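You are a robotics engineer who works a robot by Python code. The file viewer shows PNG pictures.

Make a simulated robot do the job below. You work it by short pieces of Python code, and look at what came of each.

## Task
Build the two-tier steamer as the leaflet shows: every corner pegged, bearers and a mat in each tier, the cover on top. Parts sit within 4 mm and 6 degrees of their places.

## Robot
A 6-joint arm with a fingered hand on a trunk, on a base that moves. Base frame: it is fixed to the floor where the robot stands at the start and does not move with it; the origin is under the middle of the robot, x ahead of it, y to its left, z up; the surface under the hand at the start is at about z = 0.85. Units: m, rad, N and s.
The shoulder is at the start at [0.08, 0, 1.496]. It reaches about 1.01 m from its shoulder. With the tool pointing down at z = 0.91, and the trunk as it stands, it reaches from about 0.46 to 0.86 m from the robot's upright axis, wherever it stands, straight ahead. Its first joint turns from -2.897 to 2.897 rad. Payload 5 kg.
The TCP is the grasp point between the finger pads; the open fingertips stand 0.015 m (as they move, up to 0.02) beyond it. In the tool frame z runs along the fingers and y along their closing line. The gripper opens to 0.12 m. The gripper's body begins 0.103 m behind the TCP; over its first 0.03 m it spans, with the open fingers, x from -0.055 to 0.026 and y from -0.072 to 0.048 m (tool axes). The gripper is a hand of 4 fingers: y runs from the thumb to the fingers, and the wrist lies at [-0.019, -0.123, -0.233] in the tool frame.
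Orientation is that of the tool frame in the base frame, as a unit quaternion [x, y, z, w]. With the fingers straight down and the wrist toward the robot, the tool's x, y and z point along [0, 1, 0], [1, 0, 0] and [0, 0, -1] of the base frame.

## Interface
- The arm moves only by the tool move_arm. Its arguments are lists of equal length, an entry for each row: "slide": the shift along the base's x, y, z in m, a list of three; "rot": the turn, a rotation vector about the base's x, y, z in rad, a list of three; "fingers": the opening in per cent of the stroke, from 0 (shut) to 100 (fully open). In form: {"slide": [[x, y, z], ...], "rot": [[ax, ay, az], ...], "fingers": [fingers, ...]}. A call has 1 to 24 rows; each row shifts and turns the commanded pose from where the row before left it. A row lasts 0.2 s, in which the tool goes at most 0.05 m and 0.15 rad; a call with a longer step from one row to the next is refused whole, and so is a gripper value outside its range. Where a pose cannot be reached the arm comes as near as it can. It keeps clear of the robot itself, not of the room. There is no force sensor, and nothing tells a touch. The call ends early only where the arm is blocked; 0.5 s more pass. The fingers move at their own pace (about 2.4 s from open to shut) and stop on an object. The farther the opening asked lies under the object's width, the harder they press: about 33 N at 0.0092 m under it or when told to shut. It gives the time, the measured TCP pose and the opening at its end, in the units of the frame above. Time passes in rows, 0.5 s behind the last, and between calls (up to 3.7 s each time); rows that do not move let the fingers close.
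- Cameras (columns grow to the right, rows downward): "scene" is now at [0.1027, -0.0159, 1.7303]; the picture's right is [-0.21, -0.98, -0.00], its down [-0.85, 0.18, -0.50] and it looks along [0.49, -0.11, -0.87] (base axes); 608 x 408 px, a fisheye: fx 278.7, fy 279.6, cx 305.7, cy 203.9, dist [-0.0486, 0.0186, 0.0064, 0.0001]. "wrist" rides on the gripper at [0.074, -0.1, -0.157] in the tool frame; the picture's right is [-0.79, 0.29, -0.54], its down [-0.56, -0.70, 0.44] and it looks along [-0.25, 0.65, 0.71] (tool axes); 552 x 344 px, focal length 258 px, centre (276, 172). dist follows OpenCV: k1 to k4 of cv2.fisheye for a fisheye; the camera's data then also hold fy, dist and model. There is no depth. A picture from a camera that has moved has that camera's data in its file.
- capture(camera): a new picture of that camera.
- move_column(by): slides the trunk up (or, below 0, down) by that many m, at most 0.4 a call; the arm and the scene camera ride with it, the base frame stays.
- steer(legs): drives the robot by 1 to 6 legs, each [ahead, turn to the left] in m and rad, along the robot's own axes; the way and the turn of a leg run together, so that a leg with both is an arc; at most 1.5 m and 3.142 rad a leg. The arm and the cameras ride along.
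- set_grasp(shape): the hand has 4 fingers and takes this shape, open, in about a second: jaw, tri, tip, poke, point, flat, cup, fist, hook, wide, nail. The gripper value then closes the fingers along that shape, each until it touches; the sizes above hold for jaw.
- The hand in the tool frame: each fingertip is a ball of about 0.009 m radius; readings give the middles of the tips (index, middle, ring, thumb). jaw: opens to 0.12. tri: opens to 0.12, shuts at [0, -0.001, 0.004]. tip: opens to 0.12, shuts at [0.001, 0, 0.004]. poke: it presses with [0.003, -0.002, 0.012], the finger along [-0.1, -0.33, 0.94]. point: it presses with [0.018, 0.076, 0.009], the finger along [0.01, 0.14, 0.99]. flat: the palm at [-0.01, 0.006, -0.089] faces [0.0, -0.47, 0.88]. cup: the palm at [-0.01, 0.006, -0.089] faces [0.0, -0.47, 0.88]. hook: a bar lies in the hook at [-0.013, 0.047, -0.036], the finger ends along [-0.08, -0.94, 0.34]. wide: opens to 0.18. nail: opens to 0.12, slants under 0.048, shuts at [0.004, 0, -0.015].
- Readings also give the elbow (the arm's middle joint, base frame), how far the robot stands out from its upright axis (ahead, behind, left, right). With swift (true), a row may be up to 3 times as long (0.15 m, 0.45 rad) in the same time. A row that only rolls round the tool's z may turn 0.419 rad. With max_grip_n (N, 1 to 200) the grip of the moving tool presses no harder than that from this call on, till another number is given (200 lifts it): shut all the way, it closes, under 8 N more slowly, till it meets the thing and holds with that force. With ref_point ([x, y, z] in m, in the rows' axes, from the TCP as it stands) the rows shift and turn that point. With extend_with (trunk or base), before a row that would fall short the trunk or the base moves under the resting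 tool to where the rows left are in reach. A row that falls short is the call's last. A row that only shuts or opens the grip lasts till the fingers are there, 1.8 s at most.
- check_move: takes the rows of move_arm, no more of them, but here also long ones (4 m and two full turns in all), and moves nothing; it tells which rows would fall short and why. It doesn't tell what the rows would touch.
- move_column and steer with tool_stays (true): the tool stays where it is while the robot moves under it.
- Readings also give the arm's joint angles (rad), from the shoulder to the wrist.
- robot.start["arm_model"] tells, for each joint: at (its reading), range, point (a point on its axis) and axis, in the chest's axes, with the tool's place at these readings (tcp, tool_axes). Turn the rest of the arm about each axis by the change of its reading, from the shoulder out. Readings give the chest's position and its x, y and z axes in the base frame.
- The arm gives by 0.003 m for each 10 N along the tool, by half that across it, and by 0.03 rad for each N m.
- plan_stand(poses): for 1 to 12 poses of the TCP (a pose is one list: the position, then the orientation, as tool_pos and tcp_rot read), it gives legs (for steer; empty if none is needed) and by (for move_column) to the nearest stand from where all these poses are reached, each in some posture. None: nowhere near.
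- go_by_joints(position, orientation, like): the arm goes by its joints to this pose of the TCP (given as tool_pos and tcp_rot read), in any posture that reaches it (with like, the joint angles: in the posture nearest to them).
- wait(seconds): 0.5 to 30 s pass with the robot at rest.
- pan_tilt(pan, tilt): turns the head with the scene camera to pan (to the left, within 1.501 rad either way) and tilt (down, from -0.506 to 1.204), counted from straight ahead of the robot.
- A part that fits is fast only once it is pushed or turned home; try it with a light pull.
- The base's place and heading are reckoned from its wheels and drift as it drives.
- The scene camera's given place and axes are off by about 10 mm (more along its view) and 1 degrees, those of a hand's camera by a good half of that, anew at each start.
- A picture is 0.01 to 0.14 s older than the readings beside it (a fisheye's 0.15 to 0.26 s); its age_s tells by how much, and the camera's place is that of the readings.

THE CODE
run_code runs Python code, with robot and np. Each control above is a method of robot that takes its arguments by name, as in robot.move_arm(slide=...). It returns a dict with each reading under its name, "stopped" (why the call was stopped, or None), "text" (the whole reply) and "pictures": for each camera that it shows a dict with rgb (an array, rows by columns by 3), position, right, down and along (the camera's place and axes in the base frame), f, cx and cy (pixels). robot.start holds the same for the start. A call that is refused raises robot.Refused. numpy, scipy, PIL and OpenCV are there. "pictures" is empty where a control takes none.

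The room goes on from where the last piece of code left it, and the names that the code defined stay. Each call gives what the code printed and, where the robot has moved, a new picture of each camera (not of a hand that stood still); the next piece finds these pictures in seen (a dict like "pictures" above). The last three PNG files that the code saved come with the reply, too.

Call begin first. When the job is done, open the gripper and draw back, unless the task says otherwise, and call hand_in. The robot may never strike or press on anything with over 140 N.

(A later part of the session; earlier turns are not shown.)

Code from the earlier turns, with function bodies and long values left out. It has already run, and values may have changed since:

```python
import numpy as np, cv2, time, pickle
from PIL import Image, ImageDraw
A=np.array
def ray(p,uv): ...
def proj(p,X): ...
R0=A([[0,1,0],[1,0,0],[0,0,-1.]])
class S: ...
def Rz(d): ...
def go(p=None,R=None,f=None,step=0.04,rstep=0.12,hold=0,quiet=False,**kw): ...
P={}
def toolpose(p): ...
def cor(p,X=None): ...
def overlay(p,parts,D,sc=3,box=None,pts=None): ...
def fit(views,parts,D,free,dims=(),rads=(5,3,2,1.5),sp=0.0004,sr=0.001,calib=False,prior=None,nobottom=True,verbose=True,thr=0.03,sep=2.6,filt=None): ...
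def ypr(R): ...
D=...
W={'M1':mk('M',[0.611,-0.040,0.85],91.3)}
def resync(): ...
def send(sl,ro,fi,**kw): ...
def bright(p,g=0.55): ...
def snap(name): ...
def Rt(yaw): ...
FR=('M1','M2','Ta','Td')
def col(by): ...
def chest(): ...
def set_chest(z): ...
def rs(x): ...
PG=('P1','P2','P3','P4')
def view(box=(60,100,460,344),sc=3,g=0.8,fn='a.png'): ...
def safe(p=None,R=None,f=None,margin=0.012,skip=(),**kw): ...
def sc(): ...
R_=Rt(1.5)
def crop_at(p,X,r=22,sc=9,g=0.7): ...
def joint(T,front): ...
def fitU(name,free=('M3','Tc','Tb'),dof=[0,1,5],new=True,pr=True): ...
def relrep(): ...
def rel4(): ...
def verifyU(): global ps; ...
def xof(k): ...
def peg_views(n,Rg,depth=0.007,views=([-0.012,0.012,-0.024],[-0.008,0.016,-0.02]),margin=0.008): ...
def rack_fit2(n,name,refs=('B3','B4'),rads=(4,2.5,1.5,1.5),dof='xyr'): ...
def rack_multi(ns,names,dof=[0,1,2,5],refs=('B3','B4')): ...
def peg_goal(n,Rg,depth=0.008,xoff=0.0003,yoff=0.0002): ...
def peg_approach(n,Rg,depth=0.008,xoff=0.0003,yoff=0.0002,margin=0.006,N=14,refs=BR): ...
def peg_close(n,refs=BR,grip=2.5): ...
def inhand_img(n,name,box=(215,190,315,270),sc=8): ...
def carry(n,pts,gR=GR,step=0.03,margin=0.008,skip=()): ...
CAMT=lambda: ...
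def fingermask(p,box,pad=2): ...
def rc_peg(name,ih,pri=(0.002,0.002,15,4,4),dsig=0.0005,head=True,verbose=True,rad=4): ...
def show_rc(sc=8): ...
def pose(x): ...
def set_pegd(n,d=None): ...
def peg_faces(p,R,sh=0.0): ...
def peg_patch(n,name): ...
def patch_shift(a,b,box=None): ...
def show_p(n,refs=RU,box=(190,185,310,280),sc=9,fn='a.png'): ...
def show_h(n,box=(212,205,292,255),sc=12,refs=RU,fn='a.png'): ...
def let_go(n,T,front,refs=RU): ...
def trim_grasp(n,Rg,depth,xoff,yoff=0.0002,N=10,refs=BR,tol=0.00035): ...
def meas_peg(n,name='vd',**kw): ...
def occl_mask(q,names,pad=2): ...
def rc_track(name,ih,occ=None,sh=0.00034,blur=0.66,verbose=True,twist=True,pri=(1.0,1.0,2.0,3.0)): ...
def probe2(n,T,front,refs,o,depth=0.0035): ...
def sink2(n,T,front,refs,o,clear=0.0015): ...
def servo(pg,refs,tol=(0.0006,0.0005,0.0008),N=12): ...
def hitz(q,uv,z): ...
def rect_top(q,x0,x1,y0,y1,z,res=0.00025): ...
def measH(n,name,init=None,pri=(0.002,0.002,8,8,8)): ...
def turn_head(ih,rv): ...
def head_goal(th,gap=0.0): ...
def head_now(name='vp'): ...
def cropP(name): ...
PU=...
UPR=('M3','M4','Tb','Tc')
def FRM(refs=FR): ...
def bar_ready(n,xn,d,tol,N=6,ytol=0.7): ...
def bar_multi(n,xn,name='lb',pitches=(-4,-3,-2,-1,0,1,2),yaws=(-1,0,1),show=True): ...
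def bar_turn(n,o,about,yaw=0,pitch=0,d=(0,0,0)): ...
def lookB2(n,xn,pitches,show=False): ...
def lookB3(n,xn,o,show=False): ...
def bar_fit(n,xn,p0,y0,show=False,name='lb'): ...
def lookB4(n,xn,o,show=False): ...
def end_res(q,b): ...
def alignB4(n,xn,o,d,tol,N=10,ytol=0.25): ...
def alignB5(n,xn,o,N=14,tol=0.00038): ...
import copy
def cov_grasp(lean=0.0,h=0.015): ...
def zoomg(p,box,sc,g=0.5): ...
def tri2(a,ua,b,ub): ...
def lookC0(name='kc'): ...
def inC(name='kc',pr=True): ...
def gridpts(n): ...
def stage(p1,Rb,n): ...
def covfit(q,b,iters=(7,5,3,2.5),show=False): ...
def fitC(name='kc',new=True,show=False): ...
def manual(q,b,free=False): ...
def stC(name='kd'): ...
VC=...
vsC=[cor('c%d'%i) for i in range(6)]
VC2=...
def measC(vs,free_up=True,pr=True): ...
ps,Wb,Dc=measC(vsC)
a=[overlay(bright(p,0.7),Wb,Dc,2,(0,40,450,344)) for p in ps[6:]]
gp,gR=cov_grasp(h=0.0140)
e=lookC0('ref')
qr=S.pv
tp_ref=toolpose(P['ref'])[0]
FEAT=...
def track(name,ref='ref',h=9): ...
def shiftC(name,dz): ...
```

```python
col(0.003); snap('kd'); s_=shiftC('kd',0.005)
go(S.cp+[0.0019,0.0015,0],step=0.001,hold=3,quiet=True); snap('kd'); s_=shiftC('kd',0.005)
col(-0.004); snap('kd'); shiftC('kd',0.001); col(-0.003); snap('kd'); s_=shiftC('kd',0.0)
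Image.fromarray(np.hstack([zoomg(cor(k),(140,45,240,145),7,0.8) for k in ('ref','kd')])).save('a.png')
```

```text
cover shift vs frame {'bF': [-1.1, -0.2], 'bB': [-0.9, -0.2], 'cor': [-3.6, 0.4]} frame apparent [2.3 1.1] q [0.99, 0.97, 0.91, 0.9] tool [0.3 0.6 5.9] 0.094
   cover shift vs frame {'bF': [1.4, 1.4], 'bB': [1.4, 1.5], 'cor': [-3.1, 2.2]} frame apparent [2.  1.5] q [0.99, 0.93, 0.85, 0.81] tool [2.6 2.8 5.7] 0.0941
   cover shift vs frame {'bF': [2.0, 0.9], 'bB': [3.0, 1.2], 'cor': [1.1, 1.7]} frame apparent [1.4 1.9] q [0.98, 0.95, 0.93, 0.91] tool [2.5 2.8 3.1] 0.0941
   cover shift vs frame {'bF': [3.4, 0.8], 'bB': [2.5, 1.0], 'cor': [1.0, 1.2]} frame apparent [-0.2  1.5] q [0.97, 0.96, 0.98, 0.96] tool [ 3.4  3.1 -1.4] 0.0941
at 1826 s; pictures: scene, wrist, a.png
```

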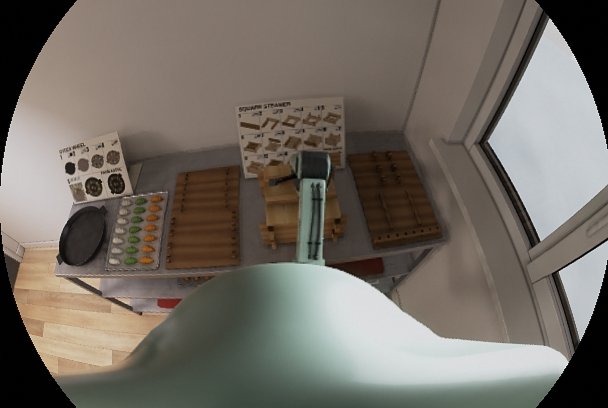

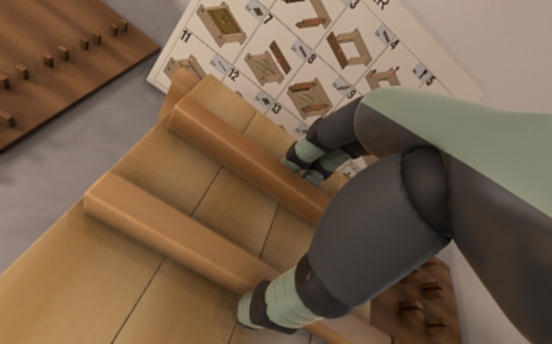

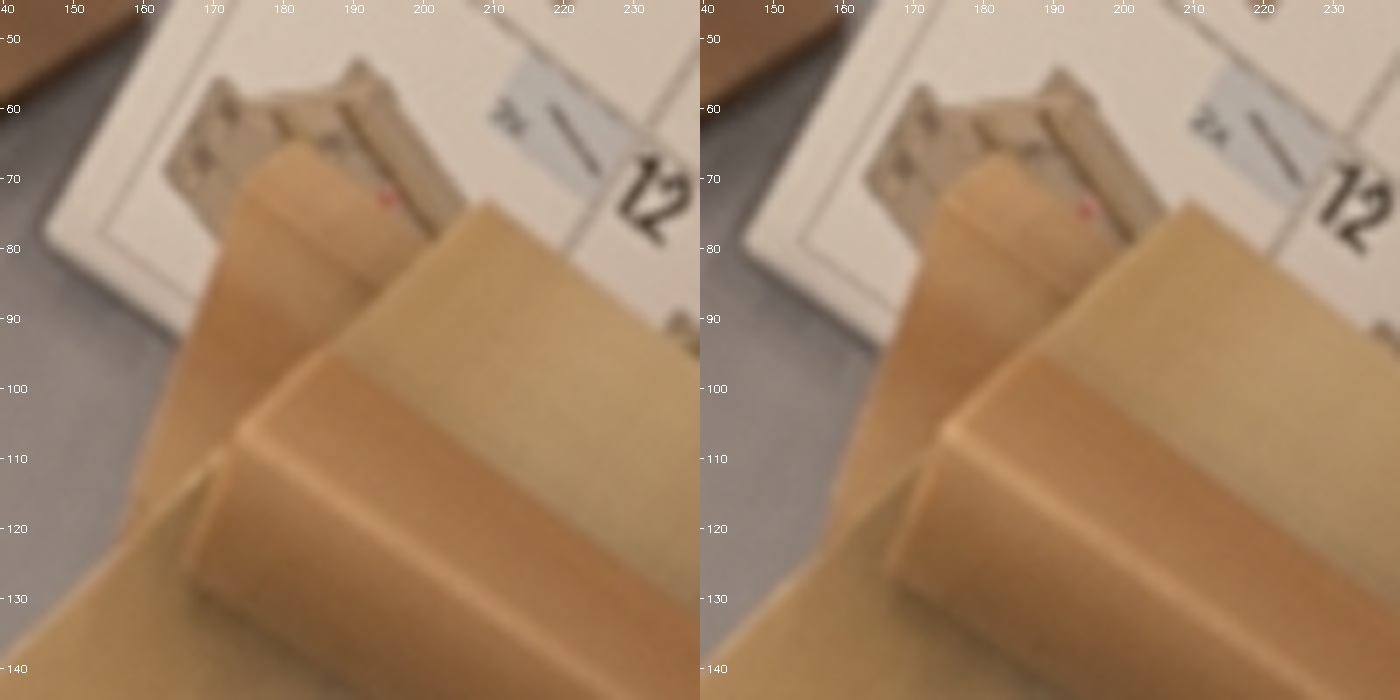

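```python
send([[0,0,0]]*7,[[0,0,0]]*7,[97]*7); print(S.w,np.round(S.ft*1e3,1).tolist()); snap('kd'); s_=shiftC('kd',0.0)
assert S.w>0.107 and S.ft[:2,1].min()>0.061 and S.ft[3,1]<-0.061
col(0.012); col(0.03); go(S.cp+[0,0,0.03],step=0.015,hold=1,quiet=True)
go(f=20,hold=10,quiet=True); set_chest(1.52); go(hold=2,quiet=True); col(-0.004); resync()
W['C']['p']=W['C']['p']+A([s_[0],s_[1],0])
vsC=[]
for i,(p,R) in enumerate([VC[3],VC[4],VC[5],VC2[5],VC[1],VC2[0],VC2[1],VC[0],VC[2],VC2[2],VC2[3]]):
    safe(A(p),R,hold=2,quiet=True,margin=0.008); snap('f%d_'%i); vsC.append(cor('f%d_'%i))
ps,Wb,Dc=measC(vsC); measC(vsC,False)
a=[overlay(bright(ps[i],0.7),Wb,Dc,2,(0,40,450,344)) for i in (0,1,3,5,7,9)]
Image.fromarray(np.vstack([np.hstack(a[:2]),np.hstack(a[2:4]),np.hstack(a[4:])])).save('a.png')
```

```text
0.113 [[11.3, 67.3, 5.0], [-11.1, 67.0, 5.0], [-33.1, -8.7, -64.3], [0.2, -68.1, 2.5]]
   cover shift vs frame {'bF': [3.5, 0.8], 'bB': [2.4, 0.9], 'cor': [0.9, 1.3]} frame apparent [-0.3  1.5] q [0.98, 0.96, 0.98, 0.96] tool [ 3.   3.1 -1.6] 0.113
chest [-0.1195, 0.0003, 1.5226] elbow [0.1058, -0.0245, 1.1414]
t 1836.7 p [ 0.5115 -0.044   1.0925] err mm [-2.1  0.1 -0.6] rot err deg [0.21 0.01 0.21] w 0.0237
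med 0.23 cover vs lower [  0.7  -0.6 140.1] vs upper [ 0.5 -0.5 70.1] [-89.42   0.09   0.01] {'Ca': 231.7, 'Cb': 231.7, 'Ct': 11.7, 'Ch': 25.4, 'Cl': 219.9}
    {'M3': [-0.2, 0.0], 'M4': [0.1, -0.0], 'Tb': [-0.0, 0.1], 'Tc': [-0.0, -0.1]} cam [-1.1 -1.1 -1.4]
med 0.24 cover vs lower [  0.8  -0.5 140.2] vs upper [ 0.5 -0.5 70.2] [-89.41   0.08   0.01] {'Ca': 231.7, 'Cb': 231.8, 'Ct': 11.7, 'Ch': 25.4, 'Cl': 219.9}
    {'M3': [0.0, 0.0], 'M4': [0.0, 0.0], 'Tb': [0.0, 0.0], 'Tc': [0.0, 0.0]} cam [-1.1 -1.1 -1.4]
at 1852 s; pictures: scene, wrist, a.png
```

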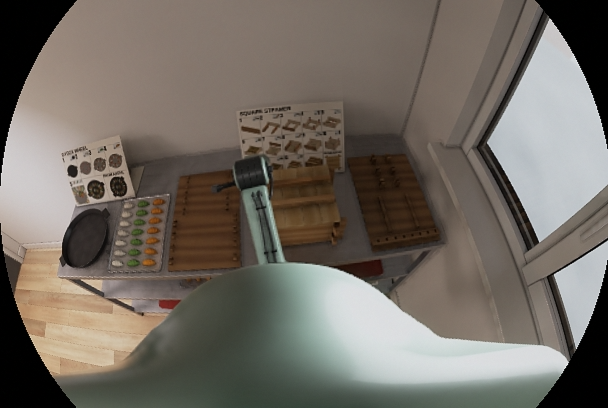

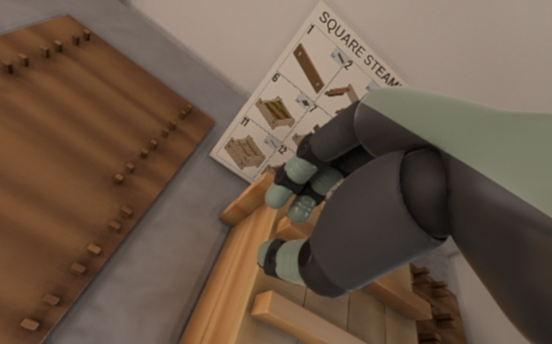

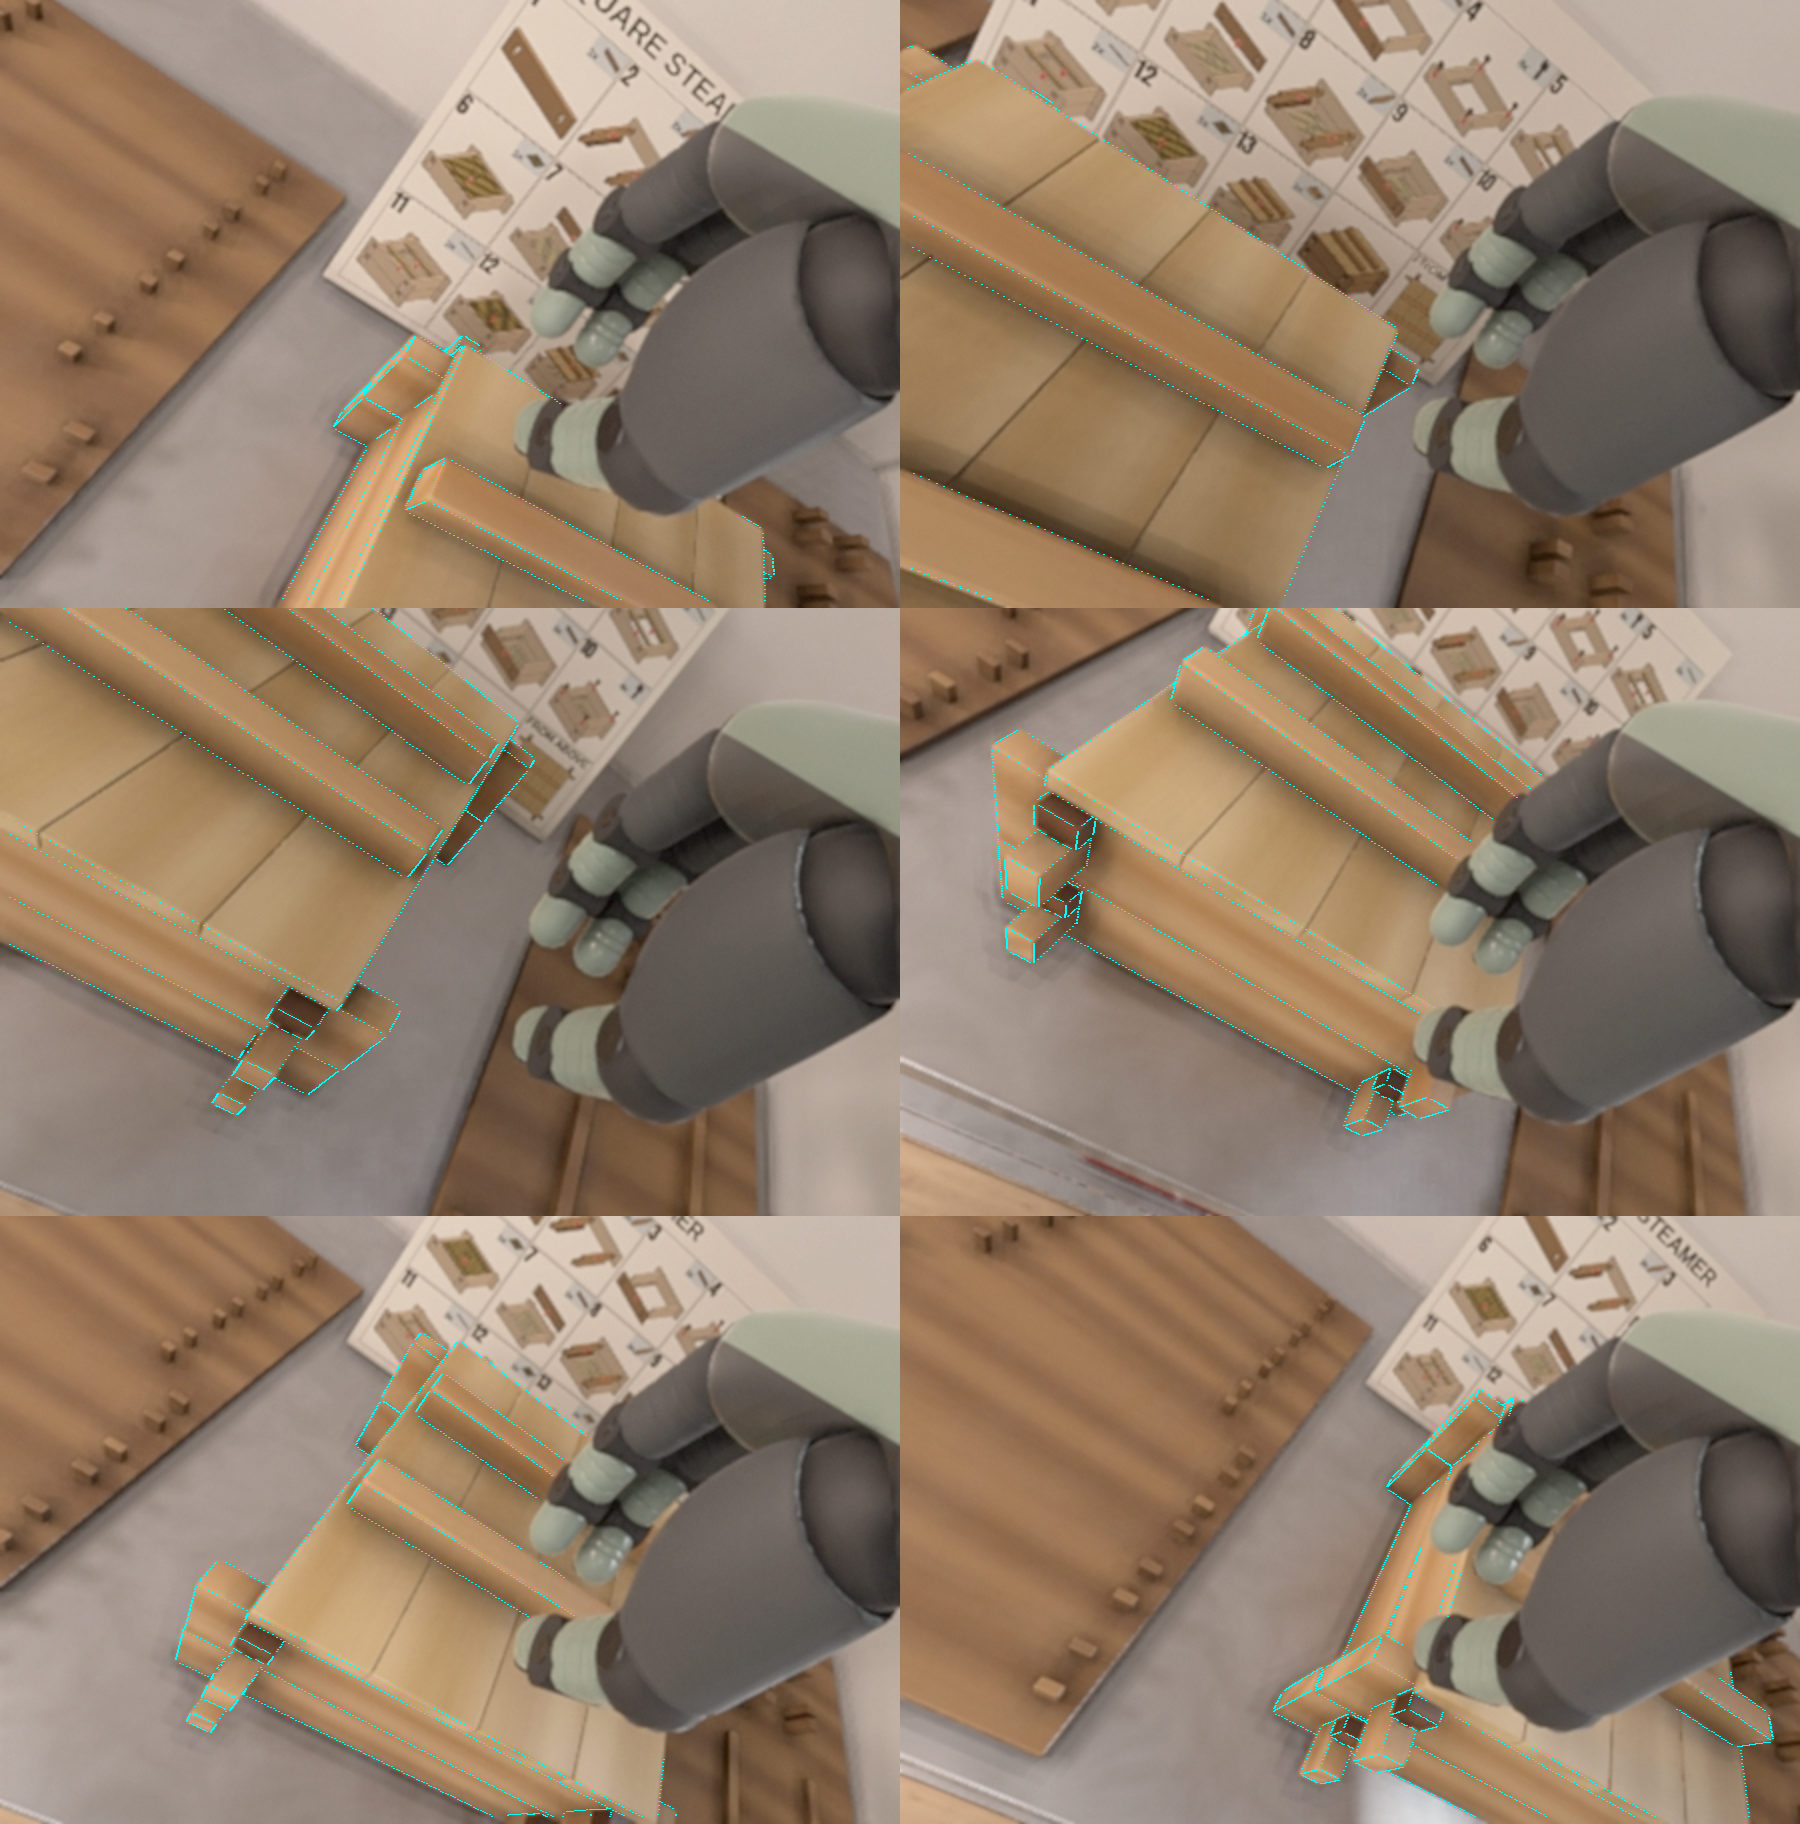

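```python
for k in UPR+('C',): W[k]=Wb[k]
Rm=Rz(1.54); cl=np.mean([W[k]['p'] for k in FR],0)
for k in FR+UPR+PG+PU+('B1','B2','B3','B4','A1','A2','C'):
    if k in W: print(k,np.round(Rm.T@(W[k]['p']-cl)*1e3,1),np.round(ypr(Rm.T@W[k]['R']),1))
safe(A([0.46,0.16,1.14]),R_,quiet=True); safe(A([0.40,0.26,1.17]),Rt(15),hold=1,quiet=True); go(f=100,hold=12,quiet=True); print(S.w,S.p)
r=robot.wait(seconds=3)
s1=robot.capture(camera='scene'); im1=(s1['pictures']['scene'] if 'pictures' in s1 else s1)['rgb']; im0=robot.start['pictures']['scene']['rgb']
Image.fromarray(np.vstack([cv2.resize(i,None,fx=2,fy=2,interpolation=cv2.INTER_CUBIC) for i in (im0,im1)])).save('a.png')
Image.fromarray(cv2.resize(im1[90:290,200:460],None,fx=5,fy=5,interpolation=cv2.INTER_CUBIC)).save('b.png')
```

```text
M1 [104.8   0.1   0. ] [90.  0.  0.]
M2 [-104.7   -0.3    0. ] [89.9  0.   0. ]
Ta [  -0.2 -105.     0. ] [0. 0. 0.]
Td [  0.1 105.2   0. ] [180.   0.   0.]
M3 [105.3   0.8  70. ] [90.  0.  0.]
M4 [-105.2   -1.2   70. ] [90.1  0.   0. ]
Tb [   0.2 -105.    70. ] [0.4 0.  0. ]
Tc [  0.5 105.2  70. ] [-179.5    0.     0. ]
P1 [-118.2 -105.1   14. ] [90.  0.  0.]
P2 [-117.9  105.3   14. ] [90.  0.  0.]
P3 [ 117.8 -105.    14. ] [90.  0.  0.]
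P4 [118.1 105.1  14. ] [90.  0.  0.]
P0 [-118.  -105.9   84. ] [90.4  0.   0. ]
P5 [-117.7  104.4   84. ] [90.3  0.   0. ]
P6 [ 118.  -104.4   84. ] [90.4  0.   0. ]
P7 [118.3 105.8  84. ] [90.3  0.   0. ]
B1 [-49.3   0.4  10.4] [90.1 -0.  -0. ]
B2 [50.  -0.4 10.2] [90.1  0.1  0. ]
B3 [-50.   -0.1  80. ] [90.  0.  0.]
B4 [50.   0.2 80. ] [90.  0.  0.]
A1 [-0.7  1.  22.2] [-90.3   0.2   0. ]
A2 [ 0.2 -0.  93.2] [-88.7   0.4  -0.1]
C [  0.7  -0.6 140.1] [-89.4   0.1   0. ]
0.1153 [0.3983 0.2574 1.171 ]
at 1865 s; pictures: scene, wrist, a.png, b.png
```

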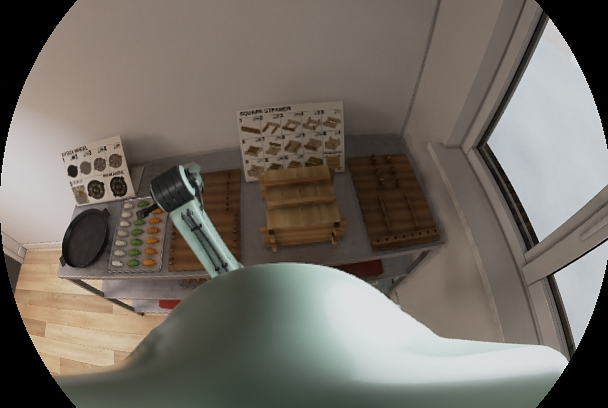

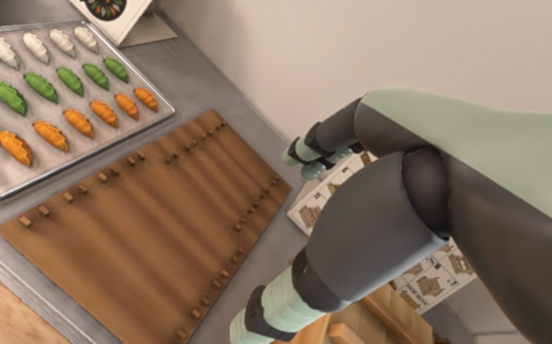

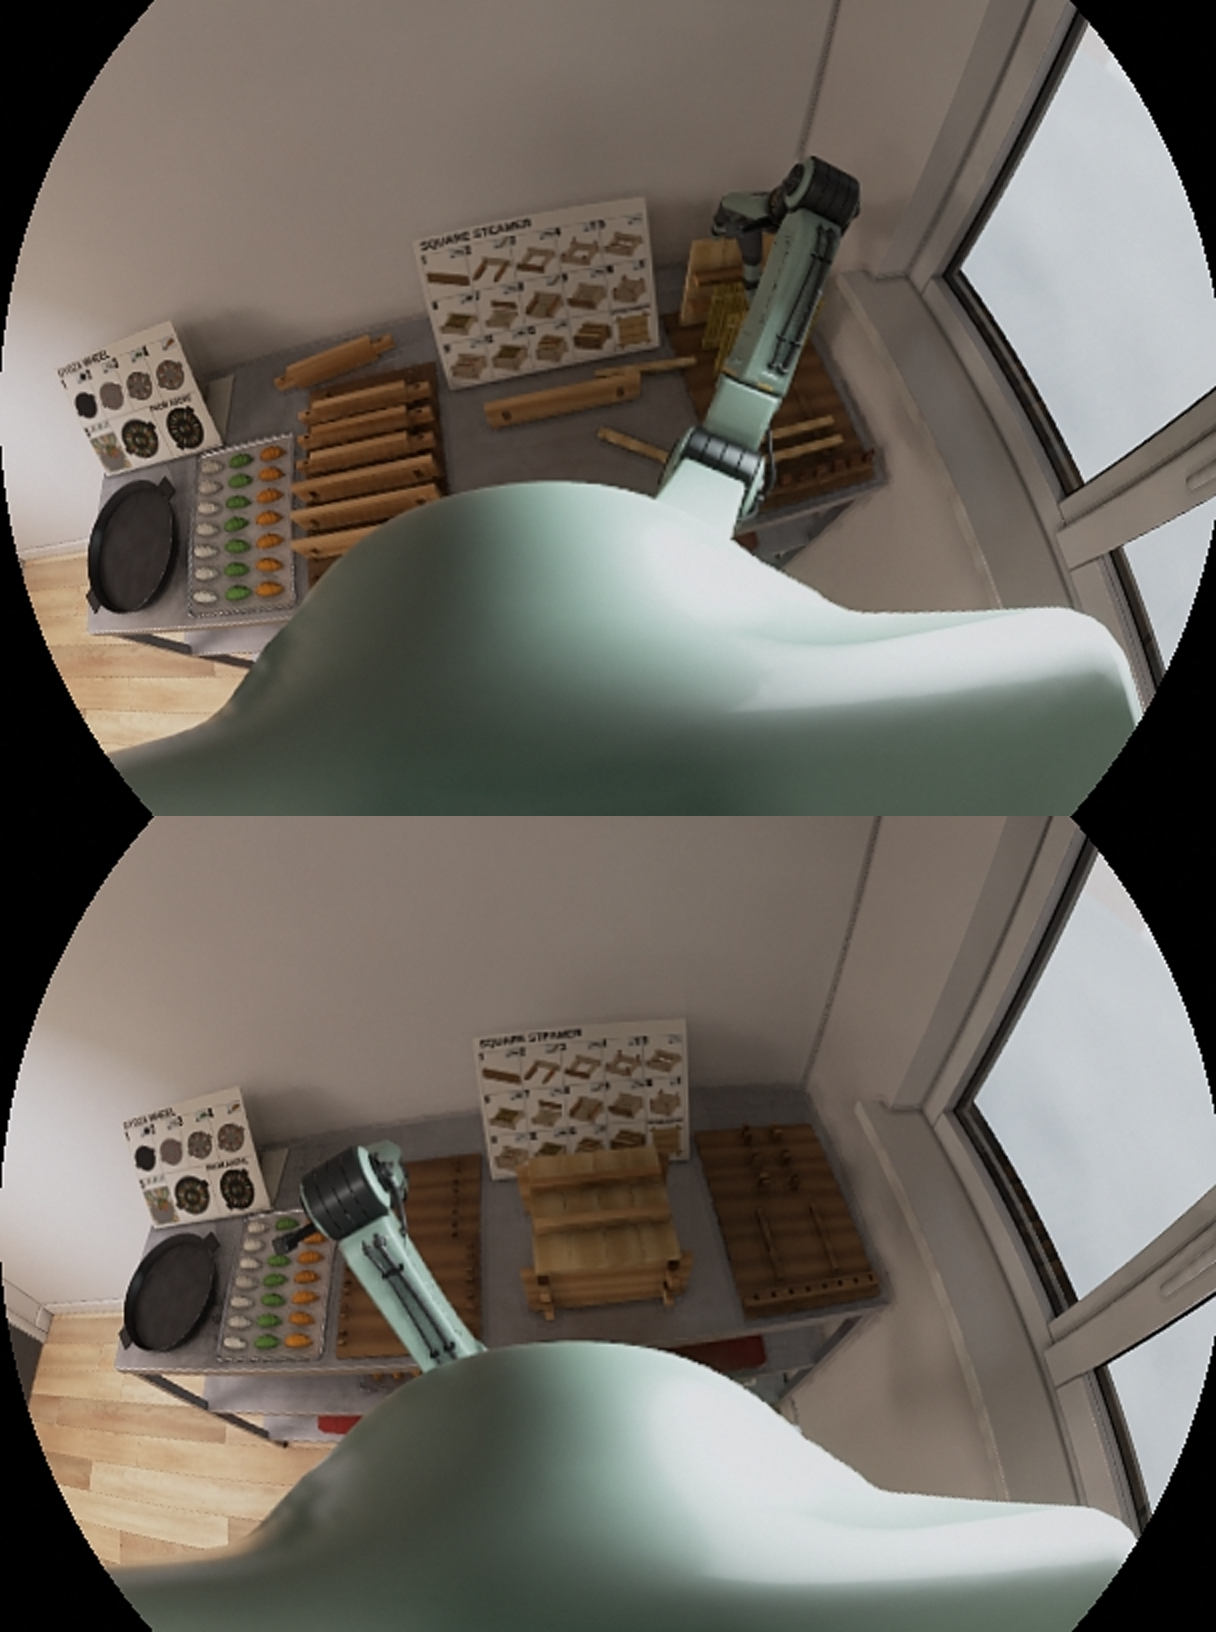

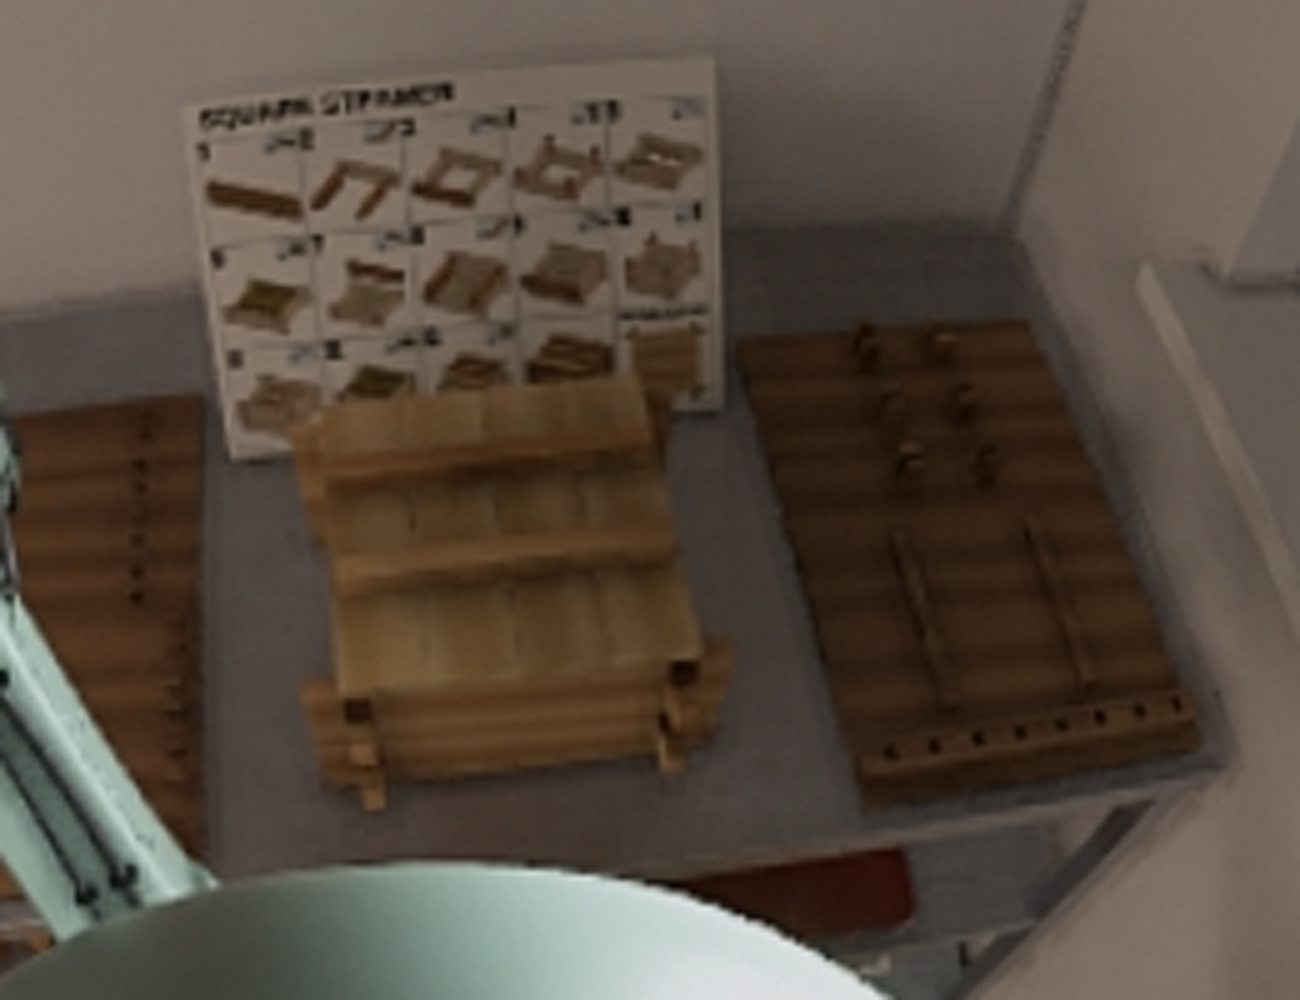

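Request:
hand_in()

```text
Handed in.
```

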